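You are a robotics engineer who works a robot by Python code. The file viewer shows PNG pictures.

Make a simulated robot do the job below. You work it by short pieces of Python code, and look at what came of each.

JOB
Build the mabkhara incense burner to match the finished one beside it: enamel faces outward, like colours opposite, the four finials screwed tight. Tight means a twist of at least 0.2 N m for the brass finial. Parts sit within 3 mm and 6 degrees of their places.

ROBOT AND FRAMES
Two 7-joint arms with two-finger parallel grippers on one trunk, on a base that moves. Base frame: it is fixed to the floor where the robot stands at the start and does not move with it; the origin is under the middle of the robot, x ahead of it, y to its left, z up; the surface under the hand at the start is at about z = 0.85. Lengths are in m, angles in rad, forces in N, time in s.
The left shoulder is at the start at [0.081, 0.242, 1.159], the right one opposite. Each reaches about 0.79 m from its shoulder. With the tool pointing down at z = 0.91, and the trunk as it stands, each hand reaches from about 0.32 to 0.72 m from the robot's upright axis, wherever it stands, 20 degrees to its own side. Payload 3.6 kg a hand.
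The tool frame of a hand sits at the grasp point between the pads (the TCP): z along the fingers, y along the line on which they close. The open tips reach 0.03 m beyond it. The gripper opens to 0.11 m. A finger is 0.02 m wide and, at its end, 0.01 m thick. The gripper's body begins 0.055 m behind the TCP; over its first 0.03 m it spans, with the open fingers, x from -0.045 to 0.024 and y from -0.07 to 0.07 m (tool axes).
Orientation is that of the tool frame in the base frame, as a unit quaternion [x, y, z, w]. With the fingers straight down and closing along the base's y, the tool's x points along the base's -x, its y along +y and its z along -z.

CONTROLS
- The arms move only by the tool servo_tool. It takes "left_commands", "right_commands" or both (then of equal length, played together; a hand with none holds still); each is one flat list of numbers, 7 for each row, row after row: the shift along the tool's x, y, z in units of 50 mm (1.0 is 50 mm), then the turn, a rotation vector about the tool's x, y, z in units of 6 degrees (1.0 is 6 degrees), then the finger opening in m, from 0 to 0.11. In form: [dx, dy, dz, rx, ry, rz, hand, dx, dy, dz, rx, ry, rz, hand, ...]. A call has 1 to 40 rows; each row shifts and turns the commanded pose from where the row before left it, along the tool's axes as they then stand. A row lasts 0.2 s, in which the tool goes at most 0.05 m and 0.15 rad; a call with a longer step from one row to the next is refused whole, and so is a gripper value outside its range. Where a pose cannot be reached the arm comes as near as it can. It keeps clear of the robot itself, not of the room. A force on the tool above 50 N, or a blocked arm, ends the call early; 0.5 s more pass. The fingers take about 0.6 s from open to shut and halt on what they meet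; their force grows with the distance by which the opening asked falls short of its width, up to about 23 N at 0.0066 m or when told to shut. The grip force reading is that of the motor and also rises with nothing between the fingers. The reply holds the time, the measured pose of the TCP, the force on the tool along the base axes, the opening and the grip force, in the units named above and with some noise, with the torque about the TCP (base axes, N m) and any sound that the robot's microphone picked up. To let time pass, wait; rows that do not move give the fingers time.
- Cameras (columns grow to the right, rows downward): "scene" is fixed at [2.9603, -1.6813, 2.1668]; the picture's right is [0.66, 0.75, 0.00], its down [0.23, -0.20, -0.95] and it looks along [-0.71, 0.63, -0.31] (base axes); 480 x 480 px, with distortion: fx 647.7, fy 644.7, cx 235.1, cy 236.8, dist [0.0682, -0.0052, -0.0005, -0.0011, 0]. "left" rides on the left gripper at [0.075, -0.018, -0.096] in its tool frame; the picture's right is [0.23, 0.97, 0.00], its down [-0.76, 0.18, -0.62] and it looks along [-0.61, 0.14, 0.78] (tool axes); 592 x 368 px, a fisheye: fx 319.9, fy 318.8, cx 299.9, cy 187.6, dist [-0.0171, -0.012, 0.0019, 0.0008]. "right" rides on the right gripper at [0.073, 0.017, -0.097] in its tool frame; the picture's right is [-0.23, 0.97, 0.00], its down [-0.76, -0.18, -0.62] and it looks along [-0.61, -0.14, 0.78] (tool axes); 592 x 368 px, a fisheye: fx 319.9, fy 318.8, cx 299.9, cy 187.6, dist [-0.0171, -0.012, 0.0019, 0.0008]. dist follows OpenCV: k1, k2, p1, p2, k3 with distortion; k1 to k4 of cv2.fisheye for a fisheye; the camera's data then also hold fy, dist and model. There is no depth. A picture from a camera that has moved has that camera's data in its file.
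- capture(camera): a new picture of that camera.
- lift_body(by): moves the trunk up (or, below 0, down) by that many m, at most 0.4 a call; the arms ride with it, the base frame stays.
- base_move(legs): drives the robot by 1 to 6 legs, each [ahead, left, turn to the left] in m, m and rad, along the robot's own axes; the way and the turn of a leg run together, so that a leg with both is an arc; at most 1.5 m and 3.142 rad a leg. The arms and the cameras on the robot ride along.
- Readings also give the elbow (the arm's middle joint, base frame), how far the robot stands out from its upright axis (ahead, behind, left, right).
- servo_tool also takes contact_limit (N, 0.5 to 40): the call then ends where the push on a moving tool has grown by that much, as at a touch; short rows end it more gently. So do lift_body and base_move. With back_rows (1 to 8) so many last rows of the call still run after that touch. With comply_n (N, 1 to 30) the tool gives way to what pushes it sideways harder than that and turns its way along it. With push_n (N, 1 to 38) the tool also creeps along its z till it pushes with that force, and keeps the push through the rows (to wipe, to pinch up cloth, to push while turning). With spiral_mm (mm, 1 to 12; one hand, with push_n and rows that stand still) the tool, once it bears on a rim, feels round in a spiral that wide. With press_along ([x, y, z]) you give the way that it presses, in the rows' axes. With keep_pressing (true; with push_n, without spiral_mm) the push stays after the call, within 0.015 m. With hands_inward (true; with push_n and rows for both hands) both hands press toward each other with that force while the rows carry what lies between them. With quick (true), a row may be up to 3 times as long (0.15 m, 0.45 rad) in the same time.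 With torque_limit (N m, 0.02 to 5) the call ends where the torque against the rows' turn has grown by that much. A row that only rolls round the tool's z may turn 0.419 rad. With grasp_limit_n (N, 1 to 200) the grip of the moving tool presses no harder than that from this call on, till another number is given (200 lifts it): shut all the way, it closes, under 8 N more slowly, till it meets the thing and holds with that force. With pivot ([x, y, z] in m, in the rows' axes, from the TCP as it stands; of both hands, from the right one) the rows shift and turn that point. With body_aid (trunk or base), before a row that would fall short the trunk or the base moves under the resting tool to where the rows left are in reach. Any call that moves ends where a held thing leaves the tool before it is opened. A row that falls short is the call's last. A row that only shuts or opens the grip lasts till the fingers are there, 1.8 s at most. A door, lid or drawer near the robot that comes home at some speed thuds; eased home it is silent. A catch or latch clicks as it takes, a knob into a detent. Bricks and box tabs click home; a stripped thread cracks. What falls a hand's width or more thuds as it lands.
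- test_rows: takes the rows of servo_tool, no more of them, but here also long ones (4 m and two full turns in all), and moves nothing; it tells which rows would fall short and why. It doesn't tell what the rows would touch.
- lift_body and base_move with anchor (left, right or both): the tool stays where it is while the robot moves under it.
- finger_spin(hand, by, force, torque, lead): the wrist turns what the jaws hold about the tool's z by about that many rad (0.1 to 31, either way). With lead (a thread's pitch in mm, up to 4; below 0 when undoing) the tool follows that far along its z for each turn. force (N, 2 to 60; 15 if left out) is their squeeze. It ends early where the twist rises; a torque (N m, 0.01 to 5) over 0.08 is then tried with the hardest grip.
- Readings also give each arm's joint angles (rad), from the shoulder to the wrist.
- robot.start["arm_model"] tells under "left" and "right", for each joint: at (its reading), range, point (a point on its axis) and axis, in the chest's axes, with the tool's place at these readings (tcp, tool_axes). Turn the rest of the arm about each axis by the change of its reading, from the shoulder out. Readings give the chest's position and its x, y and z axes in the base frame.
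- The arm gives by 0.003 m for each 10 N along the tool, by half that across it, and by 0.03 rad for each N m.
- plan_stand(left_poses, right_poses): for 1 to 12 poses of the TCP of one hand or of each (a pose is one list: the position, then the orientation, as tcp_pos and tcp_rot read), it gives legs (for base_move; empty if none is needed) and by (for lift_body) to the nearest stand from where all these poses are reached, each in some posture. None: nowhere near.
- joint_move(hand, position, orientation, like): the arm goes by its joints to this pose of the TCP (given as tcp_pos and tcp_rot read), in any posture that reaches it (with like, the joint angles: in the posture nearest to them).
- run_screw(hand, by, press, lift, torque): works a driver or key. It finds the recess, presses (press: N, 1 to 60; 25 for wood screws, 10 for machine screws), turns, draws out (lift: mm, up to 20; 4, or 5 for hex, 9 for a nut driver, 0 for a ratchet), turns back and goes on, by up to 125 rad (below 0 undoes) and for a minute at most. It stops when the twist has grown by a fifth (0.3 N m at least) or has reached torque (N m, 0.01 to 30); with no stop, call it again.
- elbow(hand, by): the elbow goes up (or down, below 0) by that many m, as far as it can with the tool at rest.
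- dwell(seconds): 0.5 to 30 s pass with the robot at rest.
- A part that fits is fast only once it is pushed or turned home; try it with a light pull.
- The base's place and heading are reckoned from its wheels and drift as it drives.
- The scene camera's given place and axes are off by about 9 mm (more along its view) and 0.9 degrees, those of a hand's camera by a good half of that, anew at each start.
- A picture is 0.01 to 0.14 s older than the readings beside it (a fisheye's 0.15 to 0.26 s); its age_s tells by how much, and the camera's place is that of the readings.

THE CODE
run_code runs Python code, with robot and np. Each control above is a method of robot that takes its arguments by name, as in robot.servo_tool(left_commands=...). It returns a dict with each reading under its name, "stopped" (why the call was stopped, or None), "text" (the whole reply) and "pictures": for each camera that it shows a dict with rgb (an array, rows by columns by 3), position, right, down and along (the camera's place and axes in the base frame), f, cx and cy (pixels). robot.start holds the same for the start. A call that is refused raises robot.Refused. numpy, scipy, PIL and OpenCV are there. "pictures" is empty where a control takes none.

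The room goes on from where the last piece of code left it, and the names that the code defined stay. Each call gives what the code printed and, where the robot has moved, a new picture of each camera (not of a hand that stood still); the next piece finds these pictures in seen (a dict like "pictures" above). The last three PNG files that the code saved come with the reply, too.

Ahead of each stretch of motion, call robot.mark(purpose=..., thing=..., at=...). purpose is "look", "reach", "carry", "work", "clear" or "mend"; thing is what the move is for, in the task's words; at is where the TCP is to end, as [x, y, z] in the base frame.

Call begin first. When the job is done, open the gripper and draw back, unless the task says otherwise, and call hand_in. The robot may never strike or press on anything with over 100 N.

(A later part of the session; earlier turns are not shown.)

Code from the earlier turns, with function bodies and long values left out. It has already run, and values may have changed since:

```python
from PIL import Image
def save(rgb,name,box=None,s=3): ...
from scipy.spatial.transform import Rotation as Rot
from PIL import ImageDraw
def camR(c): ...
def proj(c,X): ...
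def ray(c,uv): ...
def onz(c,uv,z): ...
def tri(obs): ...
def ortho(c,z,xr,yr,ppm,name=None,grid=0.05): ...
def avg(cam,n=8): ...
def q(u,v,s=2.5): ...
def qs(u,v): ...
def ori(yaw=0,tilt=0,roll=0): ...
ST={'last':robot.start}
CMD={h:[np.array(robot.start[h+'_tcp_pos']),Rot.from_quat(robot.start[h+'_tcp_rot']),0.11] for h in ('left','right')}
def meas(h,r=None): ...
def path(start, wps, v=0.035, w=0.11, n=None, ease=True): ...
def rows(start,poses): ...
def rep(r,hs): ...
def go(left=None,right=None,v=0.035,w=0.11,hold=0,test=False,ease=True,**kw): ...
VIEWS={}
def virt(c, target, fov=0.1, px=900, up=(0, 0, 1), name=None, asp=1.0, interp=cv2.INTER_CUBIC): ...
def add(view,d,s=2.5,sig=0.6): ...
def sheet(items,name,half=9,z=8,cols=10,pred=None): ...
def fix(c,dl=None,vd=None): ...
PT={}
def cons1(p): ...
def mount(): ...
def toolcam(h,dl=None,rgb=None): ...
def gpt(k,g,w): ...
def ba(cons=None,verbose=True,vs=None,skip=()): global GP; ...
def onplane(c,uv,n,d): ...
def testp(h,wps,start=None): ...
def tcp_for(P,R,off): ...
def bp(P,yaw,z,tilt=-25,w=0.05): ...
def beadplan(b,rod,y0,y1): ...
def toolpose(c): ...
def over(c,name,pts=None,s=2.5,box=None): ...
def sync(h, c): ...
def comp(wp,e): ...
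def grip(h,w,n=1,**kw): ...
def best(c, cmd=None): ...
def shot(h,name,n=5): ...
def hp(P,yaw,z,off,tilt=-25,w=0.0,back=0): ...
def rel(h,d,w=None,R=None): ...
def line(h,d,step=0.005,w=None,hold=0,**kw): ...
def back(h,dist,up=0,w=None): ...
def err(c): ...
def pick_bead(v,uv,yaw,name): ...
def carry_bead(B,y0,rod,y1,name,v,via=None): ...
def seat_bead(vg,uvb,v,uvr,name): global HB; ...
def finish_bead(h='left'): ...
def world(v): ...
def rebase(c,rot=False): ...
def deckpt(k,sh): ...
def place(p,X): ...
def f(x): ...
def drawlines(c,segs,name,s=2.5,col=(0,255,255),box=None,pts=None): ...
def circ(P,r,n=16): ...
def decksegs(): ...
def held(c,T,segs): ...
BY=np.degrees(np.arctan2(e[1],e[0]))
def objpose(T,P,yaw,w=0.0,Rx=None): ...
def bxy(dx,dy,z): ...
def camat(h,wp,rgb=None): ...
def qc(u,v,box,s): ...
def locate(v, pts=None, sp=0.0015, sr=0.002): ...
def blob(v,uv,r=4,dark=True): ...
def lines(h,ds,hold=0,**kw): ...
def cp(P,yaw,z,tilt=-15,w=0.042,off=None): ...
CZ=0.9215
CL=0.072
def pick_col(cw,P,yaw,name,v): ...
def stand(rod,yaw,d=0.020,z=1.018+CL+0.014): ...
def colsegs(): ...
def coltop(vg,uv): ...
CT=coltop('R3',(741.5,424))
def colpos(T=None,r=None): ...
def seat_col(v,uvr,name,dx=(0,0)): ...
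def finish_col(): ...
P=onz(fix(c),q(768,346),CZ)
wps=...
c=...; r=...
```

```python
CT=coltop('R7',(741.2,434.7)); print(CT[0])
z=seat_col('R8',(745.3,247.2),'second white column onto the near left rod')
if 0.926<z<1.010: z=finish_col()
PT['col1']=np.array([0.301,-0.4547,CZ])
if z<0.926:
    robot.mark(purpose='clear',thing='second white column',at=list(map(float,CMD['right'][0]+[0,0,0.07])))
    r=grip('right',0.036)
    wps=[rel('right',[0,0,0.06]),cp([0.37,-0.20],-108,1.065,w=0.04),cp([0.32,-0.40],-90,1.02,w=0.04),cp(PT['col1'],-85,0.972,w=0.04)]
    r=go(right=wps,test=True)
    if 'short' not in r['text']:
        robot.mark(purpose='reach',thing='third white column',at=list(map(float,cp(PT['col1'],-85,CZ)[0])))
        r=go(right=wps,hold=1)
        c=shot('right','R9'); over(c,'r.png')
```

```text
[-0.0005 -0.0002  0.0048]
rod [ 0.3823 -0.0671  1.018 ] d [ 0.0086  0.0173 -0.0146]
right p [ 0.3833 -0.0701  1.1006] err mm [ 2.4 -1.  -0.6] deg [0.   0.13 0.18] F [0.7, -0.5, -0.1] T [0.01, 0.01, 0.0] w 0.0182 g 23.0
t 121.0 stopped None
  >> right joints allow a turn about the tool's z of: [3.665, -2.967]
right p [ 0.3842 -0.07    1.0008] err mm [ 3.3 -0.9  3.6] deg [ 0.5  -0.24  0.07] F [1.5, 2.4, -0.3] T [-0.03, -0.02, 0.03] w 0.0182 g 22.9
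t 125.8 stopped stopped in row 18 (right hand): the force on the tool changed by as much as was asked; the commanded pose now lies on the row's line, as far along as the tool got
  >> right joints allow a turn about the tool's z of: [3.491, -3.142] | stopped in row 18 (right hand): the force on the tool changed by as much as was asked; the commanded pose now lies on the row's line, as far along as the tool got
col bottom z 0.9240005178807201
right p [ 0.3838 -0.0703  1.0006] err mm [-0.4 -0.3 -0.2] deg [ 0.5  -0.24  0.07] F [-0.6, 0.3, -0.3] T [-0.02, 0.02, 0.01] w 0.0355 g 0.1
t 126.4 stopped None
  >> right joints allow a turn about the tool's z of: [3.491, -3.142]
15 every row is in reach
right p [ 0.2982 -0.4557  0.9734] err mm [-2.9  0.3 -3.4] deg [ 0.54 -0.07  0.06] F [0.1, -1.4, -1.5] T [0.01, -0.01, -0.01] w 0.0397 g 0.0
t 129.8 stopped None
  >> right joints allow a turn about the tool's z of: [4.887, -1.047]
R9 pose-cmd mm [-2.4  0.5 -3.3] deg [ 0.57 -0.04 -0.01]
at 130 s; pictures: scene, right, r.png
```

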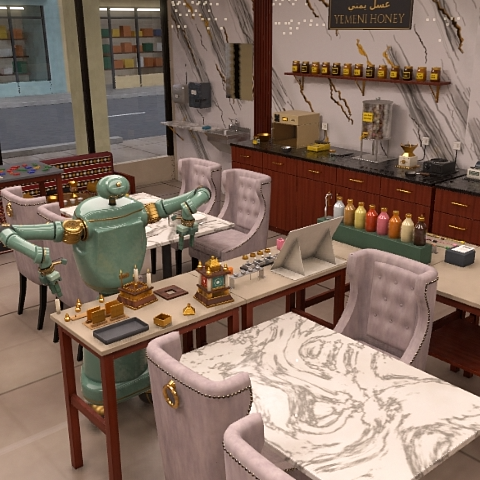

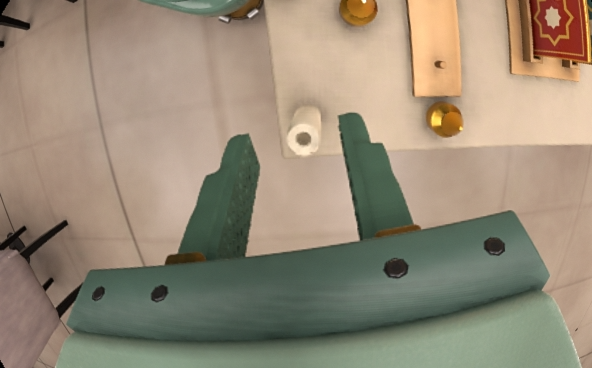

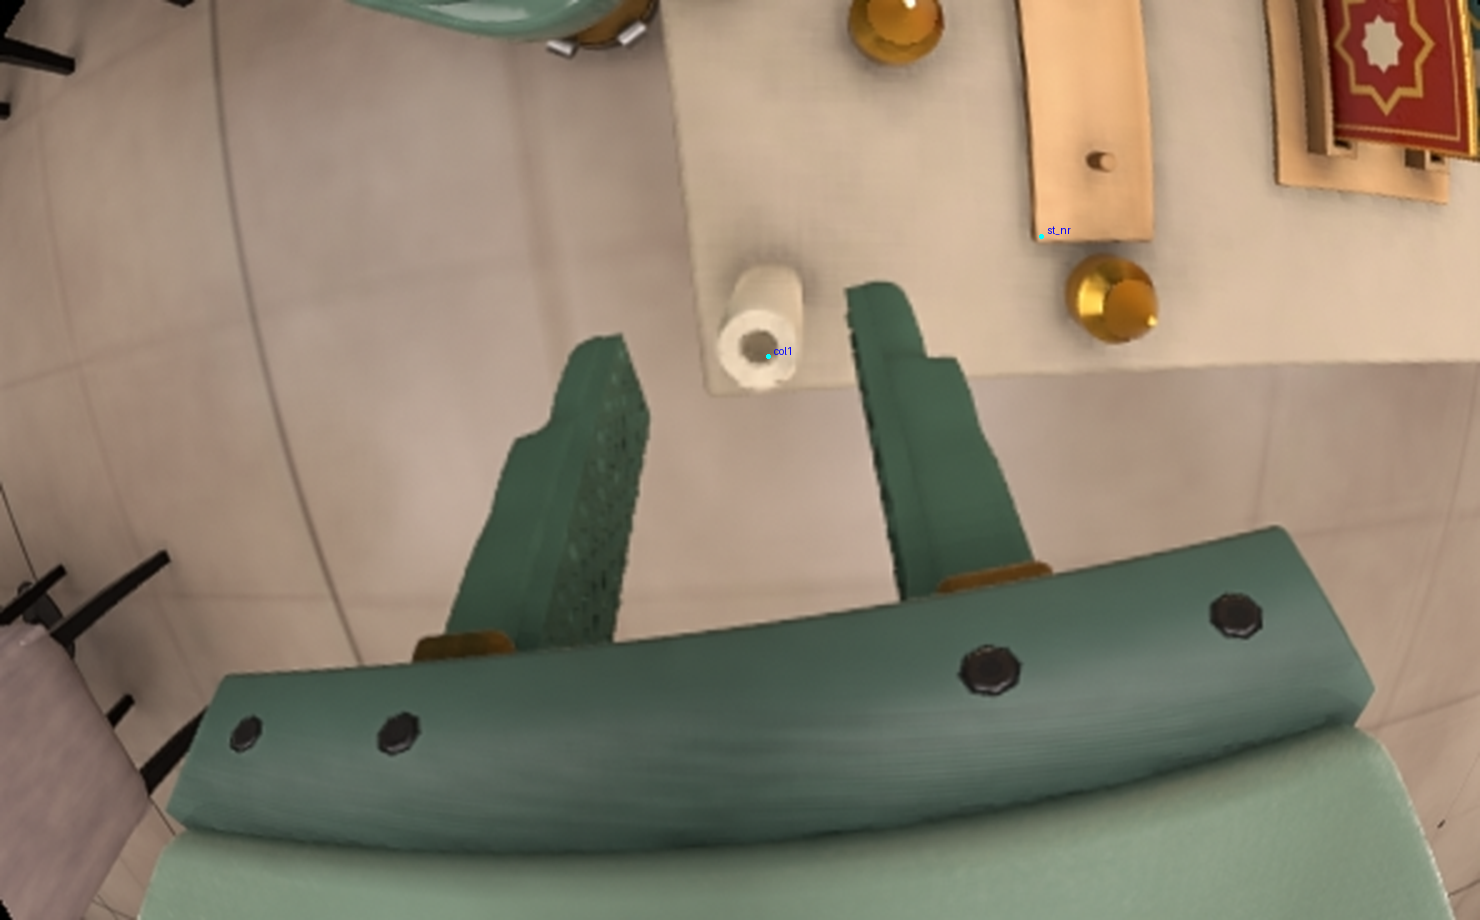

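```python
c=VIEWS['R9']; P=onz(fix(c),q(758.5,347),CZ); print(P)
c=pick_col(c,P,-85,'third white column','R10')
wps=[rel('right',[0.003,0.003,0.06]),cp([0.34,-0.34],-85,1.09,w=0),cp(stand('nr',-85),-85,1.104,w=0)]
r=go(right=wps,test=True)
if 'short' not in r['text'] and 0.016<ST['last']['right_gripper_width']<0.023:
    robot.mark(purpose='carry',thing='third white column onto the near right rod',at=list(map(float,cp(PT['rt_nr'],-85,0.995)[0])))
    r=go(right=wps,hold=1)
    c=shot('right','R11'); drawlines(fix(c),held(c,CT,colsegs()),'l.png',pts={k:PT[k] for k in PT if k[:2] in('rt','th','rk','st')})
    drawlines(fix(c),held(c,CT,colsegs())+[circ(PT['rt_nr'],0.0028)],'r.png',s=8,box=(260*8,75*8,340*8,200*8))
```

```text
[ 0.2992 -0.4523  0.9215]
right p [ 0.3005 -0.4532  0.9256] err mm [ 1.2  0.3 -0.7] deg [ 0.39 -0.24  0.04] F [0.0, 0.2, -0.4] T [-0.01, -0.01, -0.02] w 0.036 g 0.1
t 131.2 stopped None
  >> right joints allow a turn about the tool's z of: [4.887, -1.047]
right p [ 0.3009 -0.4533  0.9261] err mm [ 1.6  0.2 -0.2] deg [ 0.39 -0.24  0.04] F [0.5, 0.5, 0.0] T [0.03, -0.01, -0.01] w 0.0184 g 22.7
t 131.7 stopped None
  >> right joints allow a turn about the tool's z of: [4.887, -1.047]
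R10 pose-cmd mm [ 0.7  0.4 -0.6] deg [ 0.46 -0.2  -0.03]
13 every row is in reach
right p [ 0.3991 -0.1792  1.1091] err mm [1.  1.1 0.3] deg [ 0.14 -0.32 -0.06] F [1.2, -0.7, -0.4] T [0.03, 0.02, -0.04] w 0.0184 g 23.2
t 135.0 stopped None
  >> right joints allow a turn about the tool's z of: [4.538, -1.92]
R11 pose-cmd mm [0.8 1.6 0. ] deg [ 0.24 -0.24 -0.11]
at 135 s; pictures: scene, right, l.png, r.png
```

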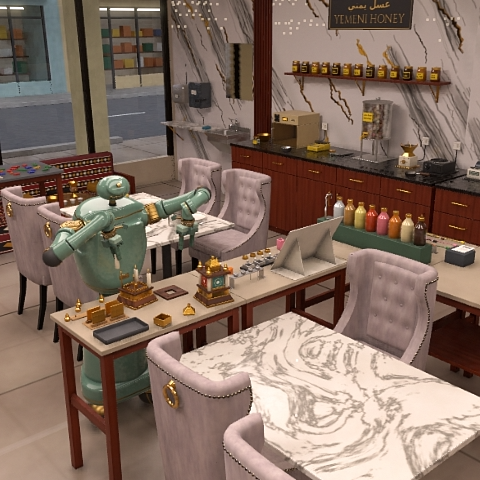

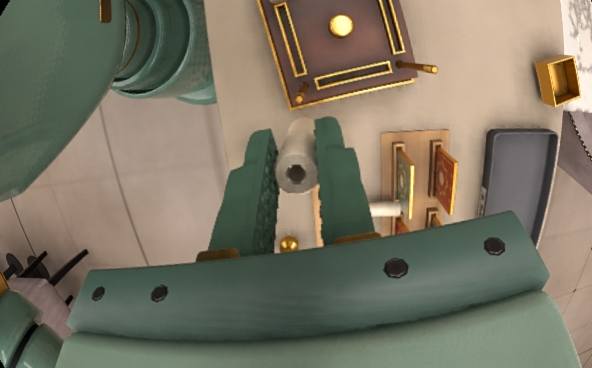

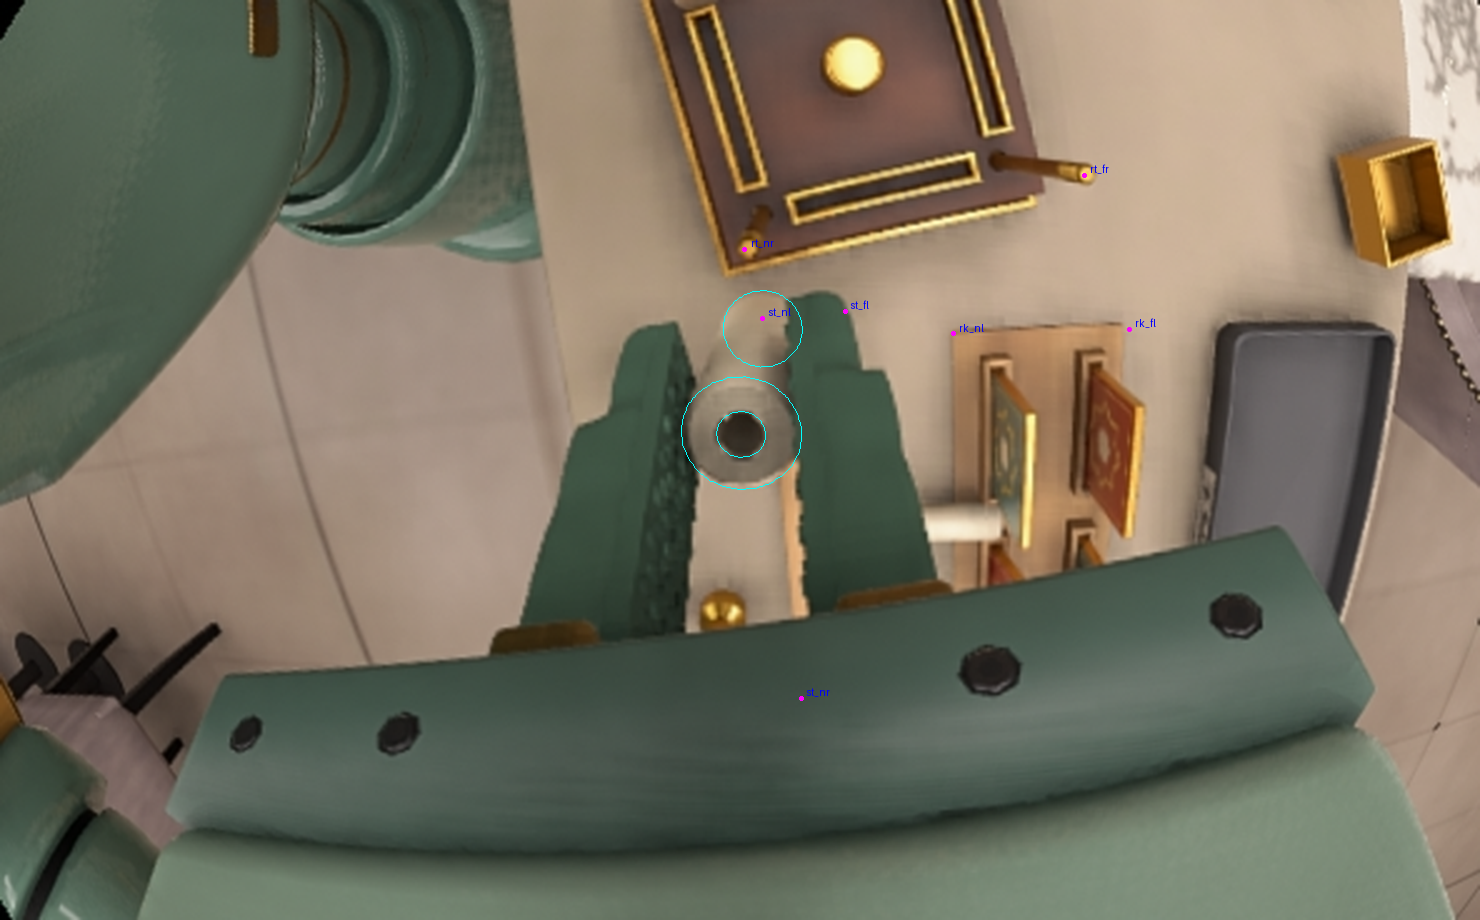

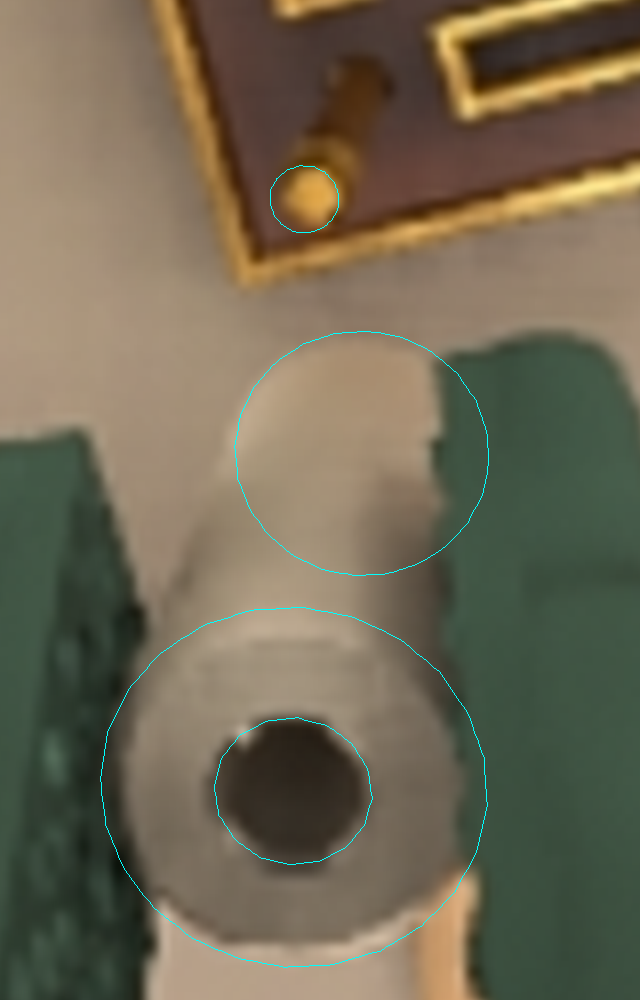

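```python
CT=coltop('R10',(741.2,434.7)); print(CT[0])
z=seat_col('R11',(747.5,248.4),'third white column onto the near right rod')
if 0.926<z<1.010: z=finish_col()
add('R11',dict(rt_nr=(747.5,248.4),rt_fr=(1086,174),rk_nl=(953,333))); locate('R11')
add('R8',dict(rt_nl=(745.3,247.2),rt_fr=(1212,235),rt_nr=(996,462),rk_nl=(1124,335),st_fl=(1031,373))); locate('R8')
locate('R4')
add('L7',dict(rb_nl=(259,260),st_fl=(988,275),rk_nl=(1099,118),st_nr=(1416,629))); locate('L7')
add('L6',dict(rt_nl=(207,258),rb_nl=(426,260),st_fl=(876,273),rk_nl=(957,163),st_nr=(1261,545),th_nr=(260,107),th_nl=(109,78))); locate('L6')
def cylsegs(c,a,b,r):
    a=np.array(a);b=np.array(b); u=(b-a)/np.linalg.norm(b-a); n=np.cross(u,a-c['position']); n/=np.linalg.norm(n); m=np.cross(u,n)
    ring=lambda p:[p+r*(np.cos(t)*n+np.sin(t)*m) for t in np.linspace(0,2*np.pi,21)]
    return [ring(a),ring(b),[a+r*n,b+r*n],[a-r*n,b-r*n]]
def vdraw(vc,segs,col=(0,255,255)):
    im=Image.fromarray(vc['rgb']); d=ImageDraw.Draw(im)
    for sg in segs: d.line([tuple(u) for u in proj(vc,np.array(sg))],fill=col)
    return np.array(im)
def multi(views,target,fov,segf,name,px=480,cols=3,asp=0.75):
    ims=[]
    for v in views:
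        cw=world(v); vc=virt(cw,target,fov,px,asp=asp); ims.append(vdraw(vc,segf(cw)))
    while len(ims)%cols: ims.append(np.zeros_like(ims[0]))
    Image.fromarray(np.vstack([np.hstack(ims[i:i+cols]) for i in range(0,len(ims),cols)])).save(name)
LYa=np.array([0.4268,-0.3275,0.8585]);LYb=np.array([0.4985,-0.3313,0.8635])
multi(['L7','L6','R8','R0','R1','L21'],(LYa+LYb)/2,0.12,lambda c:cylsegs(c,LYa,LYb,0.0096),'l.png')
```

```text
[-0.0001 -0.0001  0.0043]
rod [ 0.397  -0.1589  1.018 ] d [-0.0019  0.0191 -0.0147]
right p [ 0.3963 -0.1618  1.1   ] err mm [ 0.1 -0.6 -1.2] deg [ 0.14 -0.32 -0.06] F [-0.4, -0.1, 0.1] T [-0.02, 0.01, 0.02] w 0.0184 g 23.0
t 136.0 stopped None
  >> right joints allow a turn about the tool's z of: [4.363, -1.92]
right p [ 0.3979 -0.1597  0.9995] err mm [1.7 1.5 2.3] deg [ 0.15 -0.31 -0.13] F [-0.4, -0.8, 1.5] T [0.05, 0.01, 0.01] w 0.0184 g 23.4
t 140.8 stopped stopped in row 18 (right hand): the force on the tool changed by as much as was asked; the commanded pose now lies on the row's line, as far along as the tool got
  >> right joints allow a turn about the tool's z of: [4.538, -2.094] | stopped in row 18 (right hand): the force on the tool changed by as much as was asked; the commanded pose now lies on the row's line, as far along as the tool got
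col bottom z 0.9232972722109117
R11 [-0.64 -0.23  0.3 ] [-0.01 -0.02 -0.  ] {'rt_nr': (-0.2, -0.1), 'rt_fr': (-0.0, 0.2), 'rk_nl': (0.4, -0.0)}
R8 [ 0.4  -0.61 -0.01] [-0.02 -0.03  0.  ] {'rt_nl': (0.2, 0.1), 'rt_fr': (0.1, -0.1), 'rt_nr': (-0.4, -0.0), 'rk_nl': (0.0, -0.1), 'st_fl': (0.2, 0.1)}
R4 [0.06 0.36 0.38] [-0.12 -0.08 -0.03] {'rt_fl': (-0.4, -0.1), 'rt_fr': (-0.3, -0.1), 'th_nr': (0.3, 0.0), 'th_nl': (0.4, 0.3), 'th_fr': (0.4, -0.2), 'col2': (0.8, 0.3), 'base_fl': (-0.5, -0.0)}
L7 [-0.77  0.03  2.69] [ 0.12 -0.04  0.09] {'rb_nl': (-0.4, 0.5), 'st_fl': (0.7, 0.1), 'rk_nl': (0.2, -0.6), 'st_nr': (-1.0, -0.3)}
L6 [-0.09  0.51 -0.4 ] [ 0.04 -0.09 -0.04] {'rt_nl': (-0.2, 0.3), 'rb_nl': (-0.9, 0.4), 'st_fl': (0.5, -0.2), 'rk_nl': (0.3, 0.3), 'st_nr': (-0.6, -0.7), 'th_nr': (0.5, -0.2), 'th_nl': (0.4, -0.5)}
at 141 s; pictures: scene, right, l.png
```

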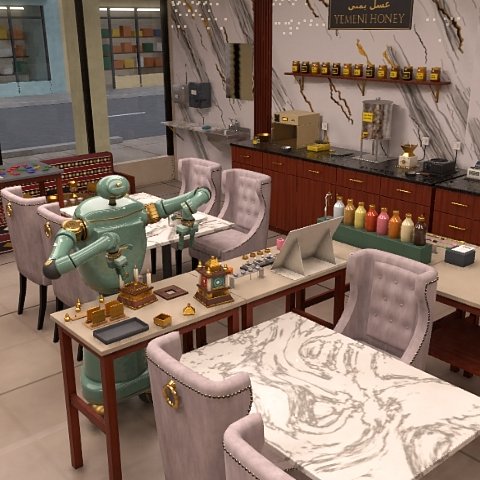

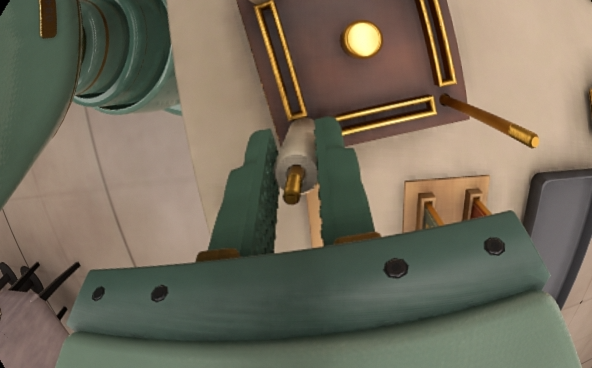

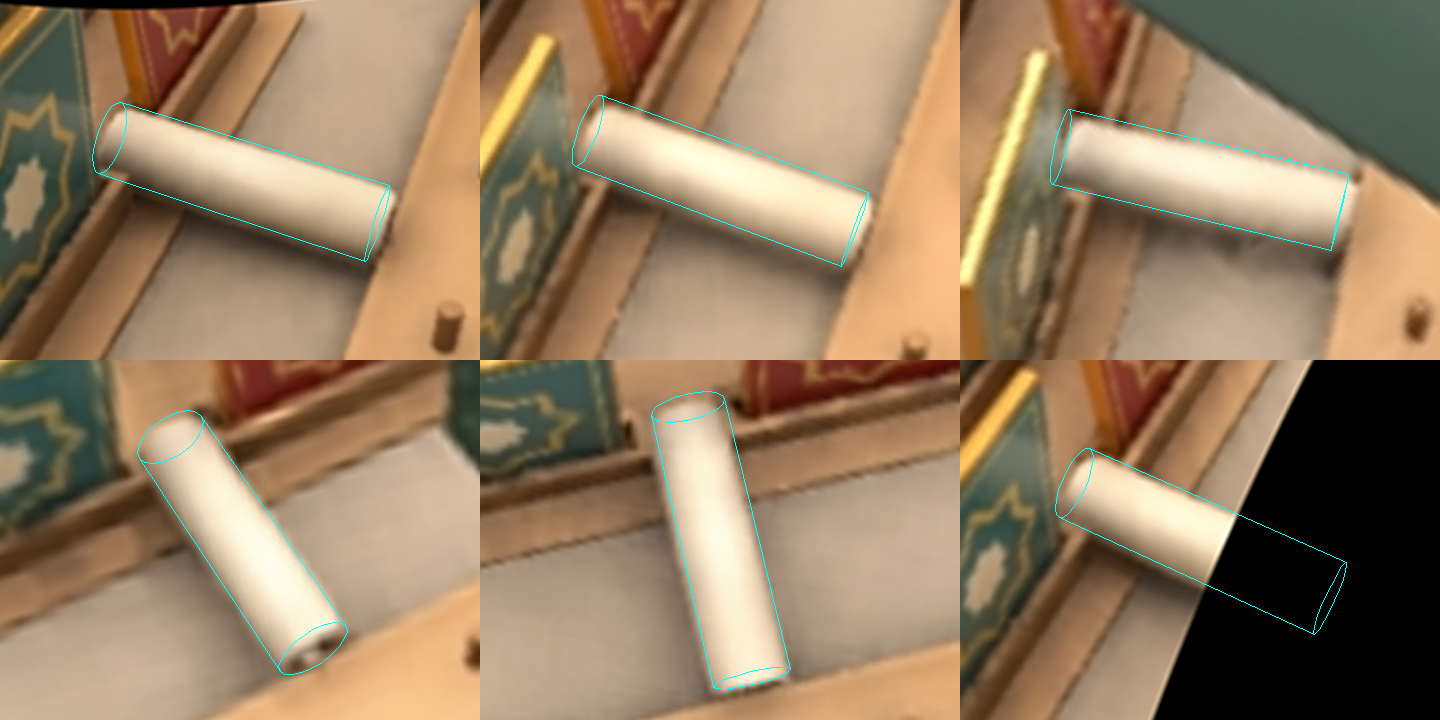

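```python
LYa=np.array([0.425,-0.3272,0.8585]);LYb=np.array([0.4967,-0.331,0.8632]); LU=(LYb-LYa)/np.linalg.norm(LYb-LYa)
LYAW=np.degrees(np.arctan2(LU[1],LU[0])); LEL=np.degrees(np.arcsin(LU[2])); print(LYAW,LEL)
TL=20; LG=LYa+0.017*LU; LO=np.array([0,0,0.0227])
def lp(P,yaw,tilt,w): R=ori(yaw,tilt); return (np.array(P,float)-R.apply(LO),R,w)
PTILT=-(90-(TL-LEL))
app=[rel('right',[0,0,0.06],w=0.036),lp([0.41,-0.25,1.04],-45,0,0.038),lp(LG+[-0.012,0,0.065],LYAW,TL,0.038)]
rest=[lp(LG,LYAW,TL,0.036),lp(LG+[-0.01,0,0.08],LYAW,TL,0),lp([0.45,-0.28,1.05],-45,-30,0),lp([0.488,-0.165,1.09],-90,PTILT,0),lp([0.488,-0.146,1.09],-90,PTILT,0),lp([0.488,-0.146,0.975],-90,PTILT,0)]
testp('right',app); testp('right',app+rest)
```

```text
-3.033758068913116 3.7451835157572324
5 every row is in reach
15 every row is in reach
at 141 s; pictures: scene
```

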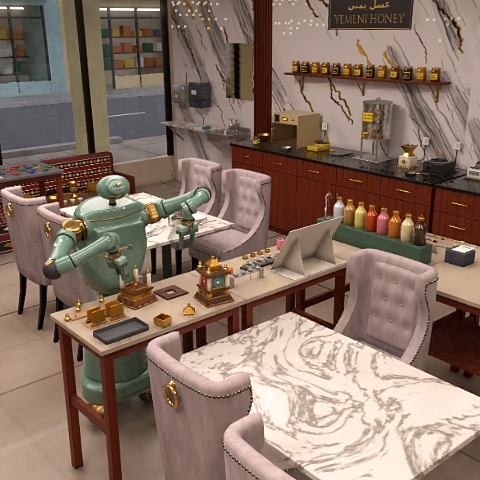

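```python
robot.mark(purpose='clear',thing='third white column',at=list(map(float,CMD['right'][0]+[0,0,0.06])))
r=grip('right',0.036)
CMD['right'][0]=CMD['right'][0]+[0,0,-0.001]
app[0]=rel('right',[0,0,0.062],w=0.036)
robot.mark(purpose='reach',thing='fourth white column, lying',at=list(map(float,lp(LG,LYAW,TL,0)[0])))
r=go(right=app,w=0.125,hold=1)
c=shot('right','R12')
drawlines(fix(c),cylsegs(fix(c),LYa,LYb,0.0096),'r.png',pts={k:PT[k] for k in PT if k[:2] in('rt','th','rk','st')})
drawlines(fix(c),cylsegs(fix(c),LYa,LYb,0.0096),'l.png',s=7,box=(230*7,20*7,380*7,170*7))
```

```text
right p [ 0.3975 -0.1598  0.9994] err mm [-0.4 -0.1 -0.1] deg [ 0.22 -0.23 -0.05] F [-0.4, 0.6, 1.1] T [-0.01, -0.02, -0.02] w 0.0356 g 0.0
t 141.4 stopped None
  >> right joints allow a turn about the tool's z of: [4.538, -2.094]
right p [ 0.4205 -0.3277  0.946 ] err mm [-1.7 -0.   0.1] deg [ 0.09  0.05 -0.09] F [-0.2, 0.7, 0.7] T [0.01, 0.02, 0.01] w 0.0375 g 0.1
t 145.0 stopped None
  >> right joints allow a turn about the tool's z of: [5.934, -0.349]
R12 pose-cmd mm [-2.   0.1 -0.1] deg [ 0.06  0.11 -0.17]
at 145 s; pictures: scene, right, r.png, l.png
```

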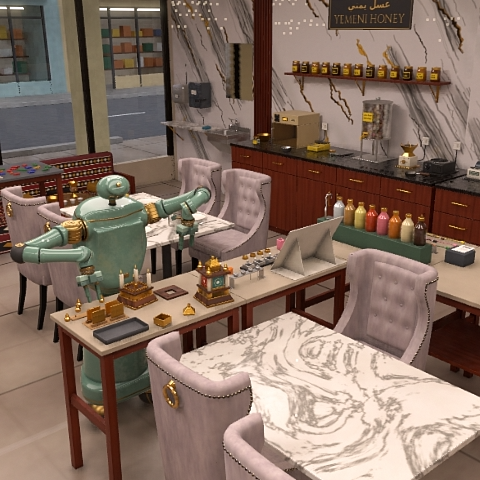

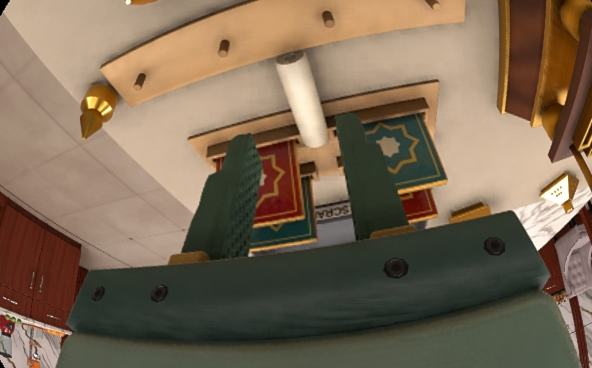

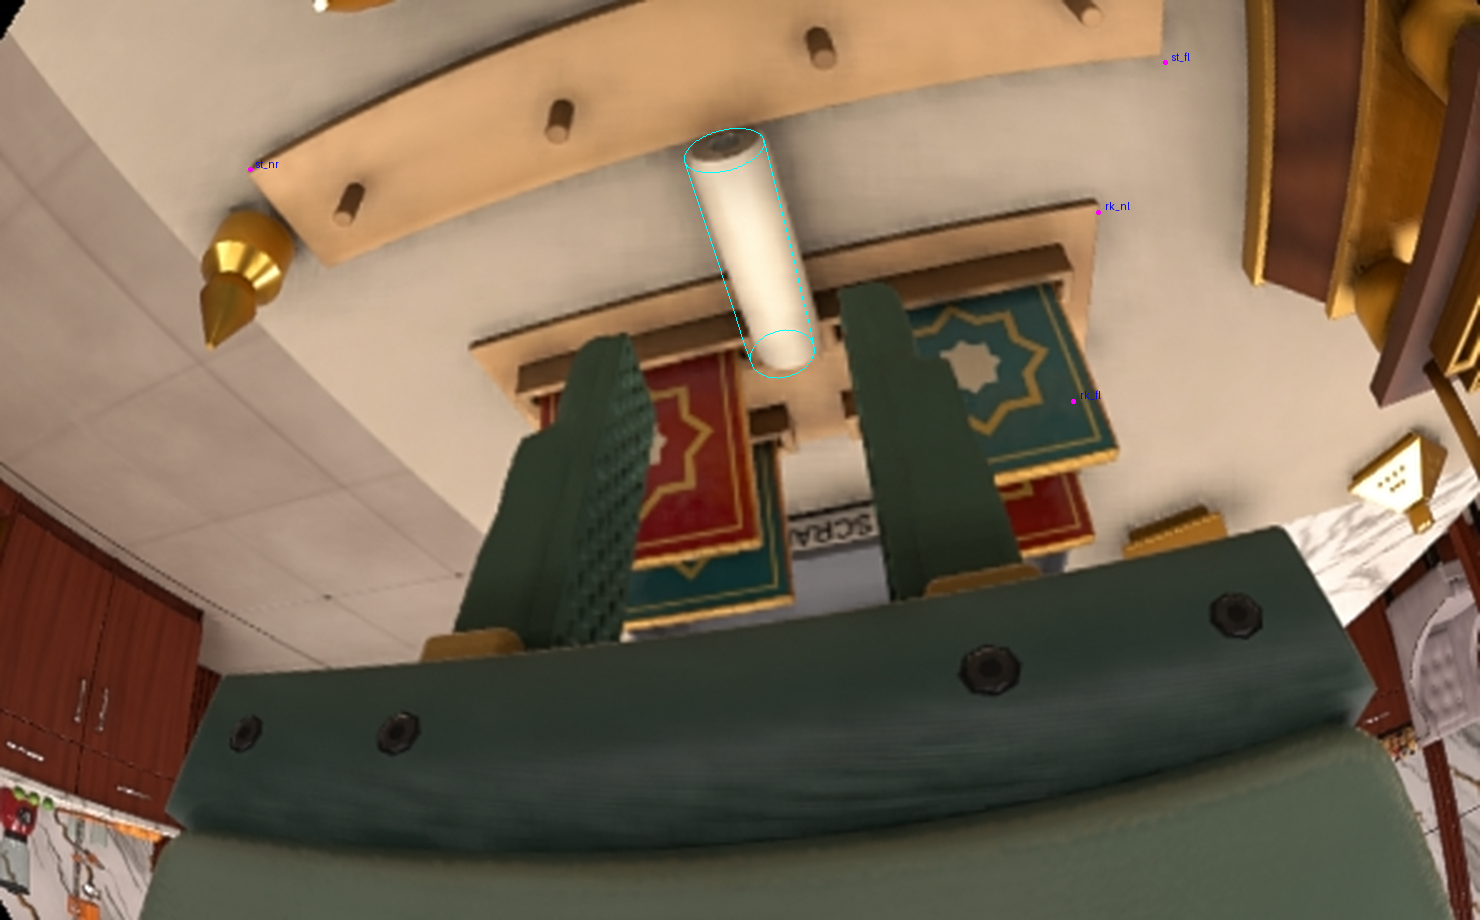

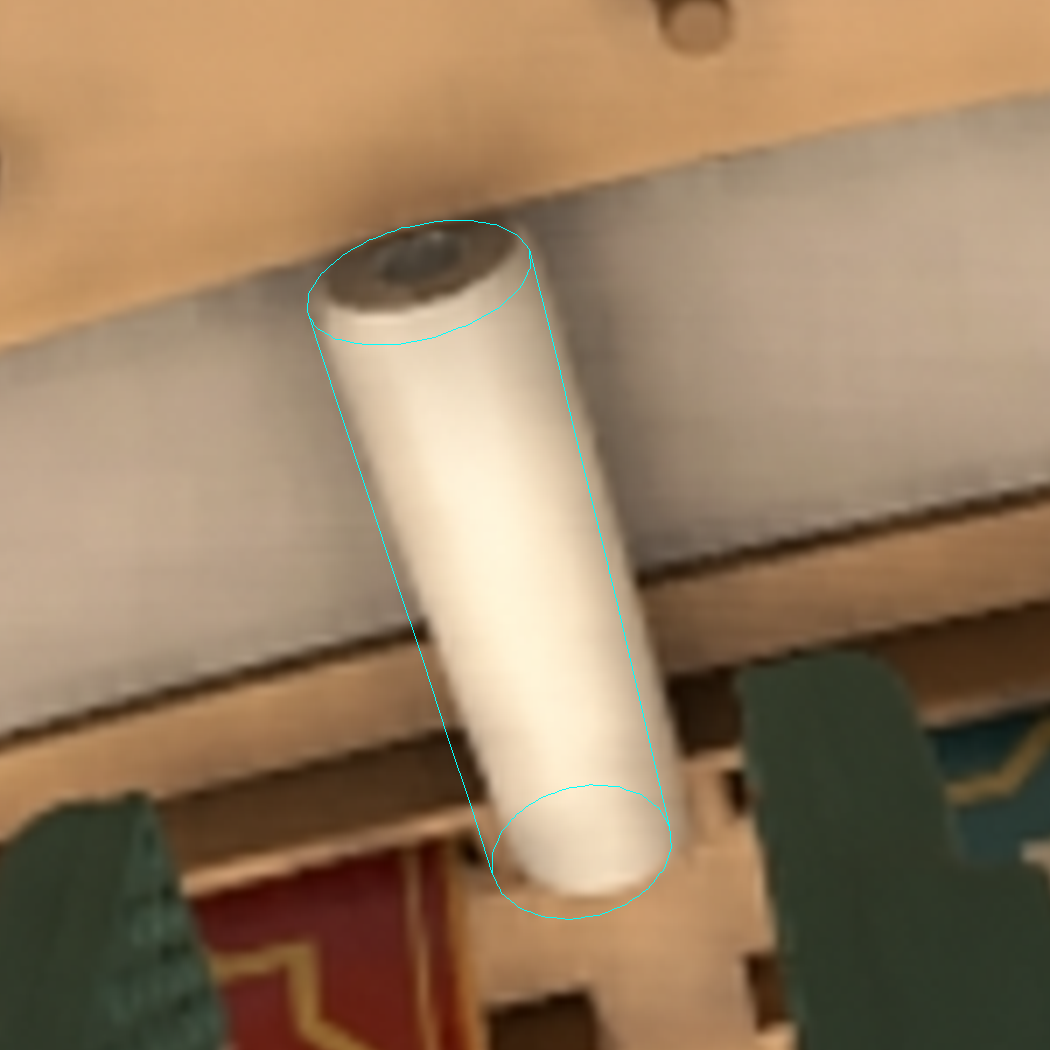

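```python
c=VIEWS['R12']; a=onz(fix(c),np.array([289.3,56.4]),0.8585); print(a)
LYAW=-2.4; LU=np.array([np.cos(np.radians(LYAW)),np.sin(np.radians(LYAW)),np.tan(np.radians(LEL))]); LU/=np.linalg.norm(LU)
LG=np.array([0.4245,a[1],0.8585])+0.018*LU
rebase(c,True)
r=go(right=[lp(LG+[0,0,0.005],LYAW,TL,0.034)],v=0.025)
r=line('right',[0,0,-0.0055],step=0.003,contact_limit=2.5)
r=grip('right',0.0)
c=shot('right','R13')
a=np.array([0.4245,a[1],0.8585])
drawlines(fix(c),cylsegs(fix(c),a,a+CL*LU,0.0096),'r.png',pts={k:PT[k] for k in PT if k[:2] in('rt','th','rk','st')})
```

```text
[ 0.4228 -0.3265  0.8585]
right p [ 0.4364 -0.3277  0.8854] err mm [ 1.7 -0.7 -0.6] deg [ 0.05 -0.28  0.08] F [0.5, 0.2, -0.1] T [-0.02, 0.02, 0.0] w 0.0345 g 0.1
t 146.2 stopped None
  >> right joints allow a turn about the tool's z of: [5.934, -0.524]
right p [ 0.4362 -0.3268  0.8833] err mm [1.5 0.2 2.8] deg [ 0.05 -0.4   0.08] F [0.4, 0.3, 0.7] T [0.0, 0.0, -0.02] w 0.0345 g 0.0
t 147.0 stopped None
  >> right joints allow a turn about the tool's z of: [5.934, -0.524]
right p [ 0.4351 -0.3268  0.8828] err mm [0.4 0.2 2.3] deg [-0.06 -0.28  0.06] F [-1.1, 0.2, 2.1] T [0.01, 0.0, 0.03] w 0.0181 g 23.1
t 147.5 stopped None
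  >> right joints allow a turn about the tool's z of: [5.934, -0.524]
R13 pose-cmd mm [0.9 0.3 1.2] deg [-0.04 -0.23  0.05]
at 148 s; pictures: scene, right, r.png
```

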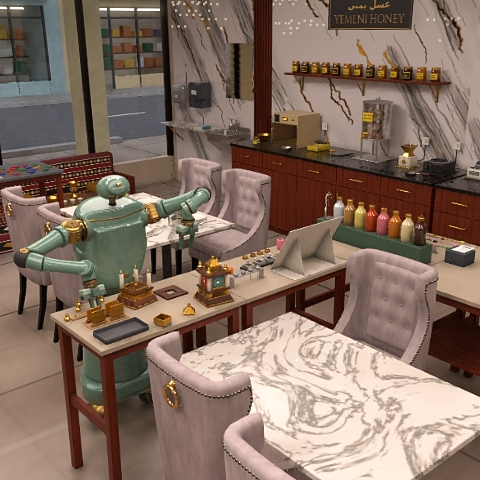

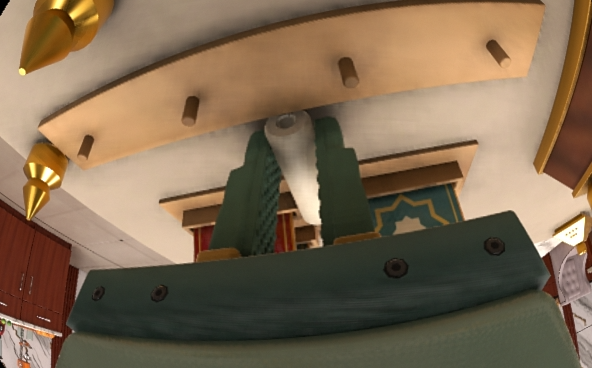

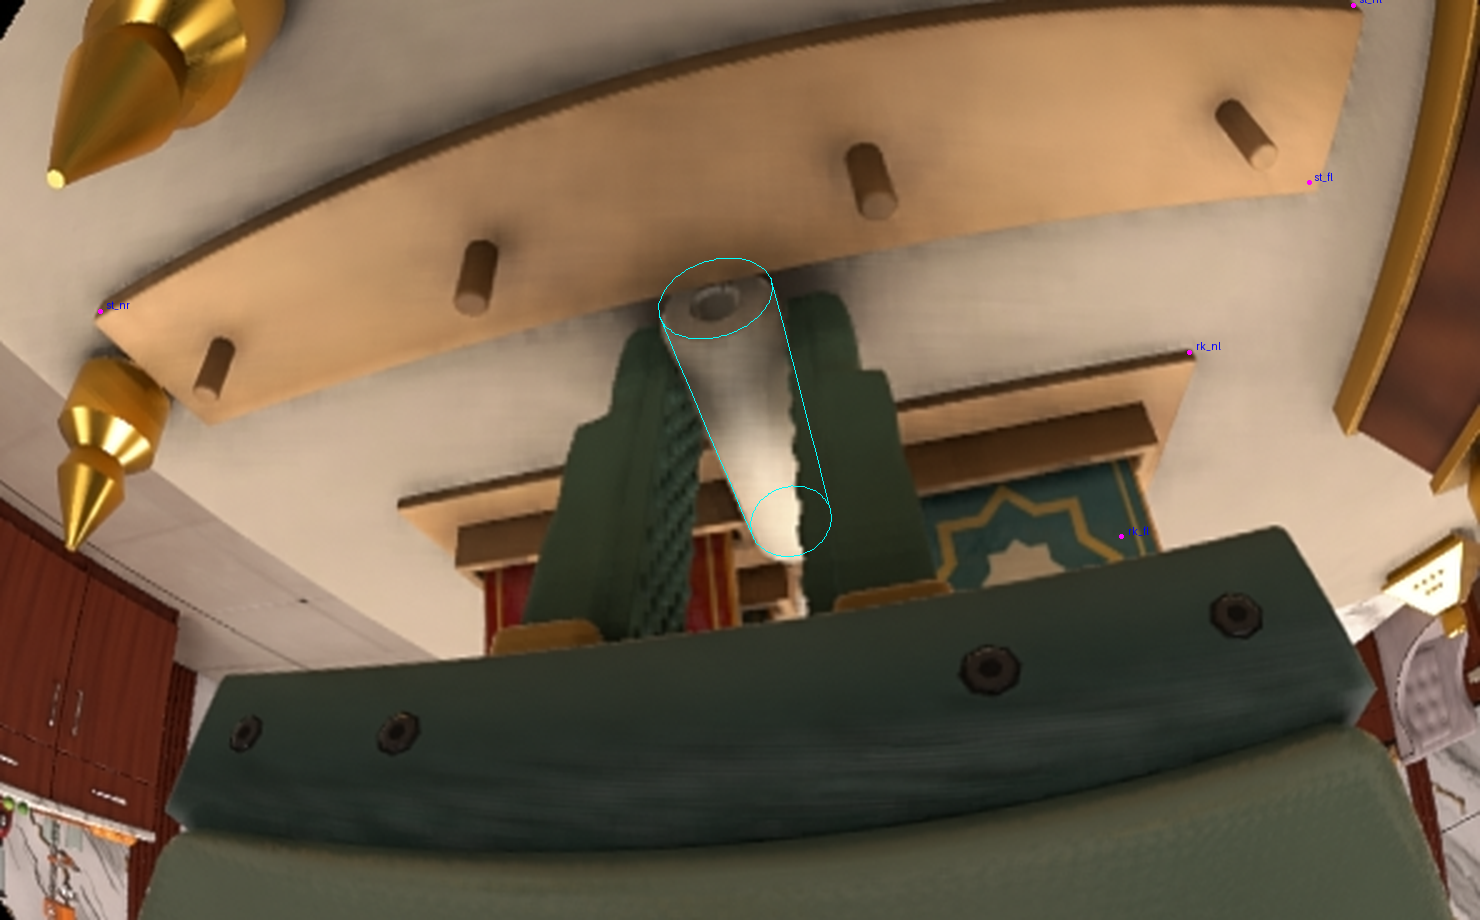

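```python
add('R13',dict(st_nr=(94,317),st_fl=(1313,190),st_nl=(1362,10),rk_nl=(1195,356)))
cw=locate('R13')
a=onz(cw,q(715,302),0.8585); print(a)
Zc=-LU; Xc=np.cross([0,1,0],Zc); Xc/=np.linalg.norm(Xc); Rc=Rot.from_matrix(np.stack([Xc,np.cross(Zc,Xc),Zc],1))
top=cw['R'].inv().apply(a-cw['P']); ax=cw['R'].inv().apply(Zc); print(top,ax,np.degrees(np.arctan2(ax[0],-ax[2])))
ax[1]=0; ax/=np.linalg.norm(ax)
def ctfrom(top,ax):
    Y=np.array([0,1.,0]); Y=Y-ax*(ax@Y); Y/=np.linalg.norm(Y); return (np.array(top),Rot.from_matrix(np.stack([np.cross(Y,ax),Y,ax],1)))
CT=ctfrom(top,ax); CR=0.0096
drawlines(fix(VIEWS['R13']),held(VIEWS['R13'],CT,colsegs()),'r.png',s=7,box=(240*7,90*7,360*7,250*7))
PY=-90
def colpose(P): return objpose(CT,P,PY)
T=PT['rt_fr']
wp=colpose([T[0]+0.020,T[1],1.018+CL+0.016]); print(wp[0],wp[1].as_matrix(),proj(camat('right',wp),T)*2.5)
```

```text
R13 [ 0.42 -0.1  -2.07] [ 0.01 -0.03  0.06] {'st_nr': (0.5, 0.1), 'st_fl': (0.8, -0.7), 'st_nl': (-0.2, -0.2), 'rk_nl': (-0.8, 0.8)}
[ 0.4242 -0.3264  0.8585]
[ 0.0184 -0.0002  0.0158] [ 0.9588  0.0019 -0.2841] 73.49286226871669
[ 0.5079 -0.1664  1.0928] [[-0.      1.     -0.    ]
 [ 0.2841  0.      0.9588]
 [ 0.9588  0.     -0.2841]] [723.0577 569.116 ]
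at 148 s; pictures: r.png
```

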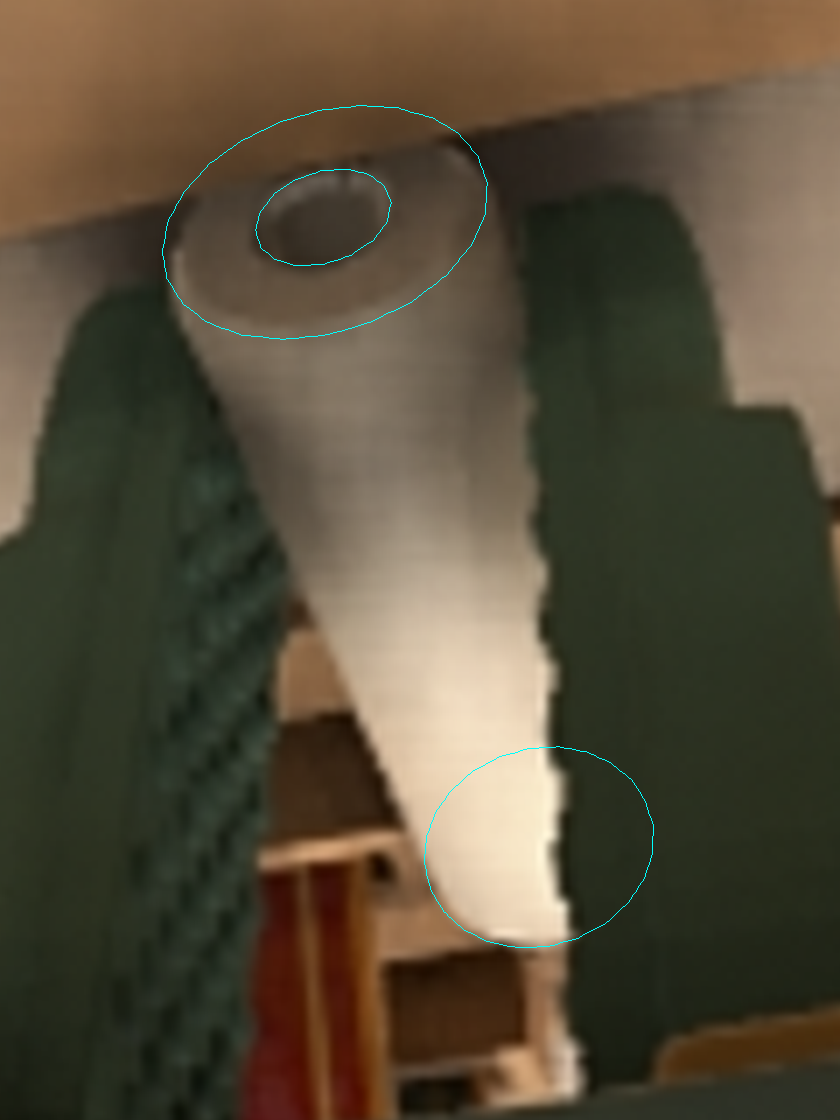

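```python
def boxpts(lo,hi,n=(4,5,4)):
    return np.stack(np.meshgrid(*[np.linspace(a,b,k) for a,b,k in zip(lo,hi,n)],indexing='ij'),-1).reshape(-1,3)
def gripperpts(h,w):
    s=1 if h=='right' else -1
    return np.vstack([boxpts([-.01,w/2,-0.055],[.01,w/2+.012,.03],(2,2,9)),boxpts([-.01,-w/2-.012,-0.055],[.01,-w/2,.03],(2,2,9)),boxpts([-.045,-.07,-.085],[.024,.07,-.055],(6,11,3)),boxpts([-.05,-.06,-.22],[.04,.06,-.085],(5,6,8)),boxpts([.055,s*.016-.018,-.13],[.09,s*.016+.018,-.09],(3,3,3))])
OB={'burner':lambda:(bxy(0,0,0.935),BY,[0.062,0.062,0.085]),'rack':lambda:([0.529,-0.331,0.887],-1.2,[0.03,0.08,0.038]),'model':lambda:([0.675,0.186,0.965],-11.7,[0.075,0.075,0.117])}
def clearance(h,wps,extra=None,**kw):
    ps=path(CMD[h],wps,v=0.01,w=0.04,ease=False); out={}
    for nm,f in OB.items():
        C,yw,hs=f(); Ri=Rot.from_euler('z',-yw,degrees=True); ds=[]
        for p,R,w in ps:
            X=gripperpts(h,max(w,0.02)); X=X if extra is None else np.vstack([X,extra]); L=np.abs(Ri.apply(p+R.apply(X)-C))-hs
            ds.append((np.linalg.norm(np.maximum(L,0),axis=1)+np.minimum(L.max(1),0)).min())
        ds=np.array(ds); out[nm]=np.round(ds[np.linspace(0,len(ds)-1,14).astype(int)]*1e3).astype(int).tolist()+['min',int(ds.min()*1e3)]
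    for k,v in out.items(): print(k,v)
def heldpts(T,segs): return T[0]+T[1].apply(np.vstack(segs))
rebase(VIEWS['R13'],True)
wps=[rel('right',[0,0,0.025]),rel('right',[-0.012,0,0.085]),lp([0.45,-0.29,1.045],-42,-25,0),wp]
clearance('right',wps,heldpts(CT,colsegs()))
r=go(right=wps,test=True)
```

```text
burner [77, 77, 77, 85, 101, 115, 107, 101, 93, 83, 74, 49, 17, 14, 'min', 11]
rack [3, 7, 27, 44, 58, 69, 77, 82, 86, 91, 95, 106, 121, 142, 'min', 2]
model [405, 406, 409, 409, 407, 397, 389, 385, 386, 379, 354, 327, 298, 269, 'min', 268]
24 every row is in reach
at 148 s; pictures: scene
```

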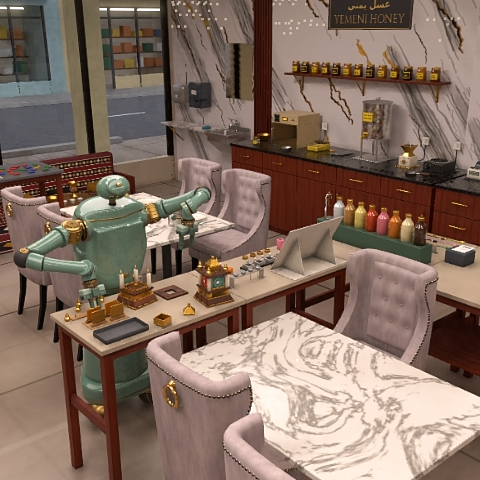

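```python
robot.mark(purpose='carry',thing='fourth white column onto the far right rod',at=list(map(float,colpose([T[0],T[1],0.995])[0])))
r=go(right=wps,v=0.025,hold=2)
c=shot('right','R14'); drawlines(fix(c),held(c,CT,colsegs()),'l.png',pts={k:PT[k] for k in PT if k[:2] in('rt','th','rk','st')})
drawlines(fix(c),held(c,CT,colsegs())+[circ(PT['rt_fr'],0.0028)],'r.png',s=7,box=(240*7,90*7,360*7,250*7))
```

```text
right p [ 0.5091 -0.1667  1.0952] err mm [ 1.2 -0.3  2.4] deg [ 0.    0.15 -0.19] F [0.0, 0.6, 0.3] T [0.0, -0.03, -0.02] w 0.0177 g 23.0
t 153.3 stopped None
  >> right joints allow a turn about the tool's z of: [4.538, -1.571]
R14 pose-cmd mm [ 0.5 -0.5  1.8] deg [ 0.11  0.22 -0.13]
at 153 s; pictures: scene, right, l.png, r.png
```

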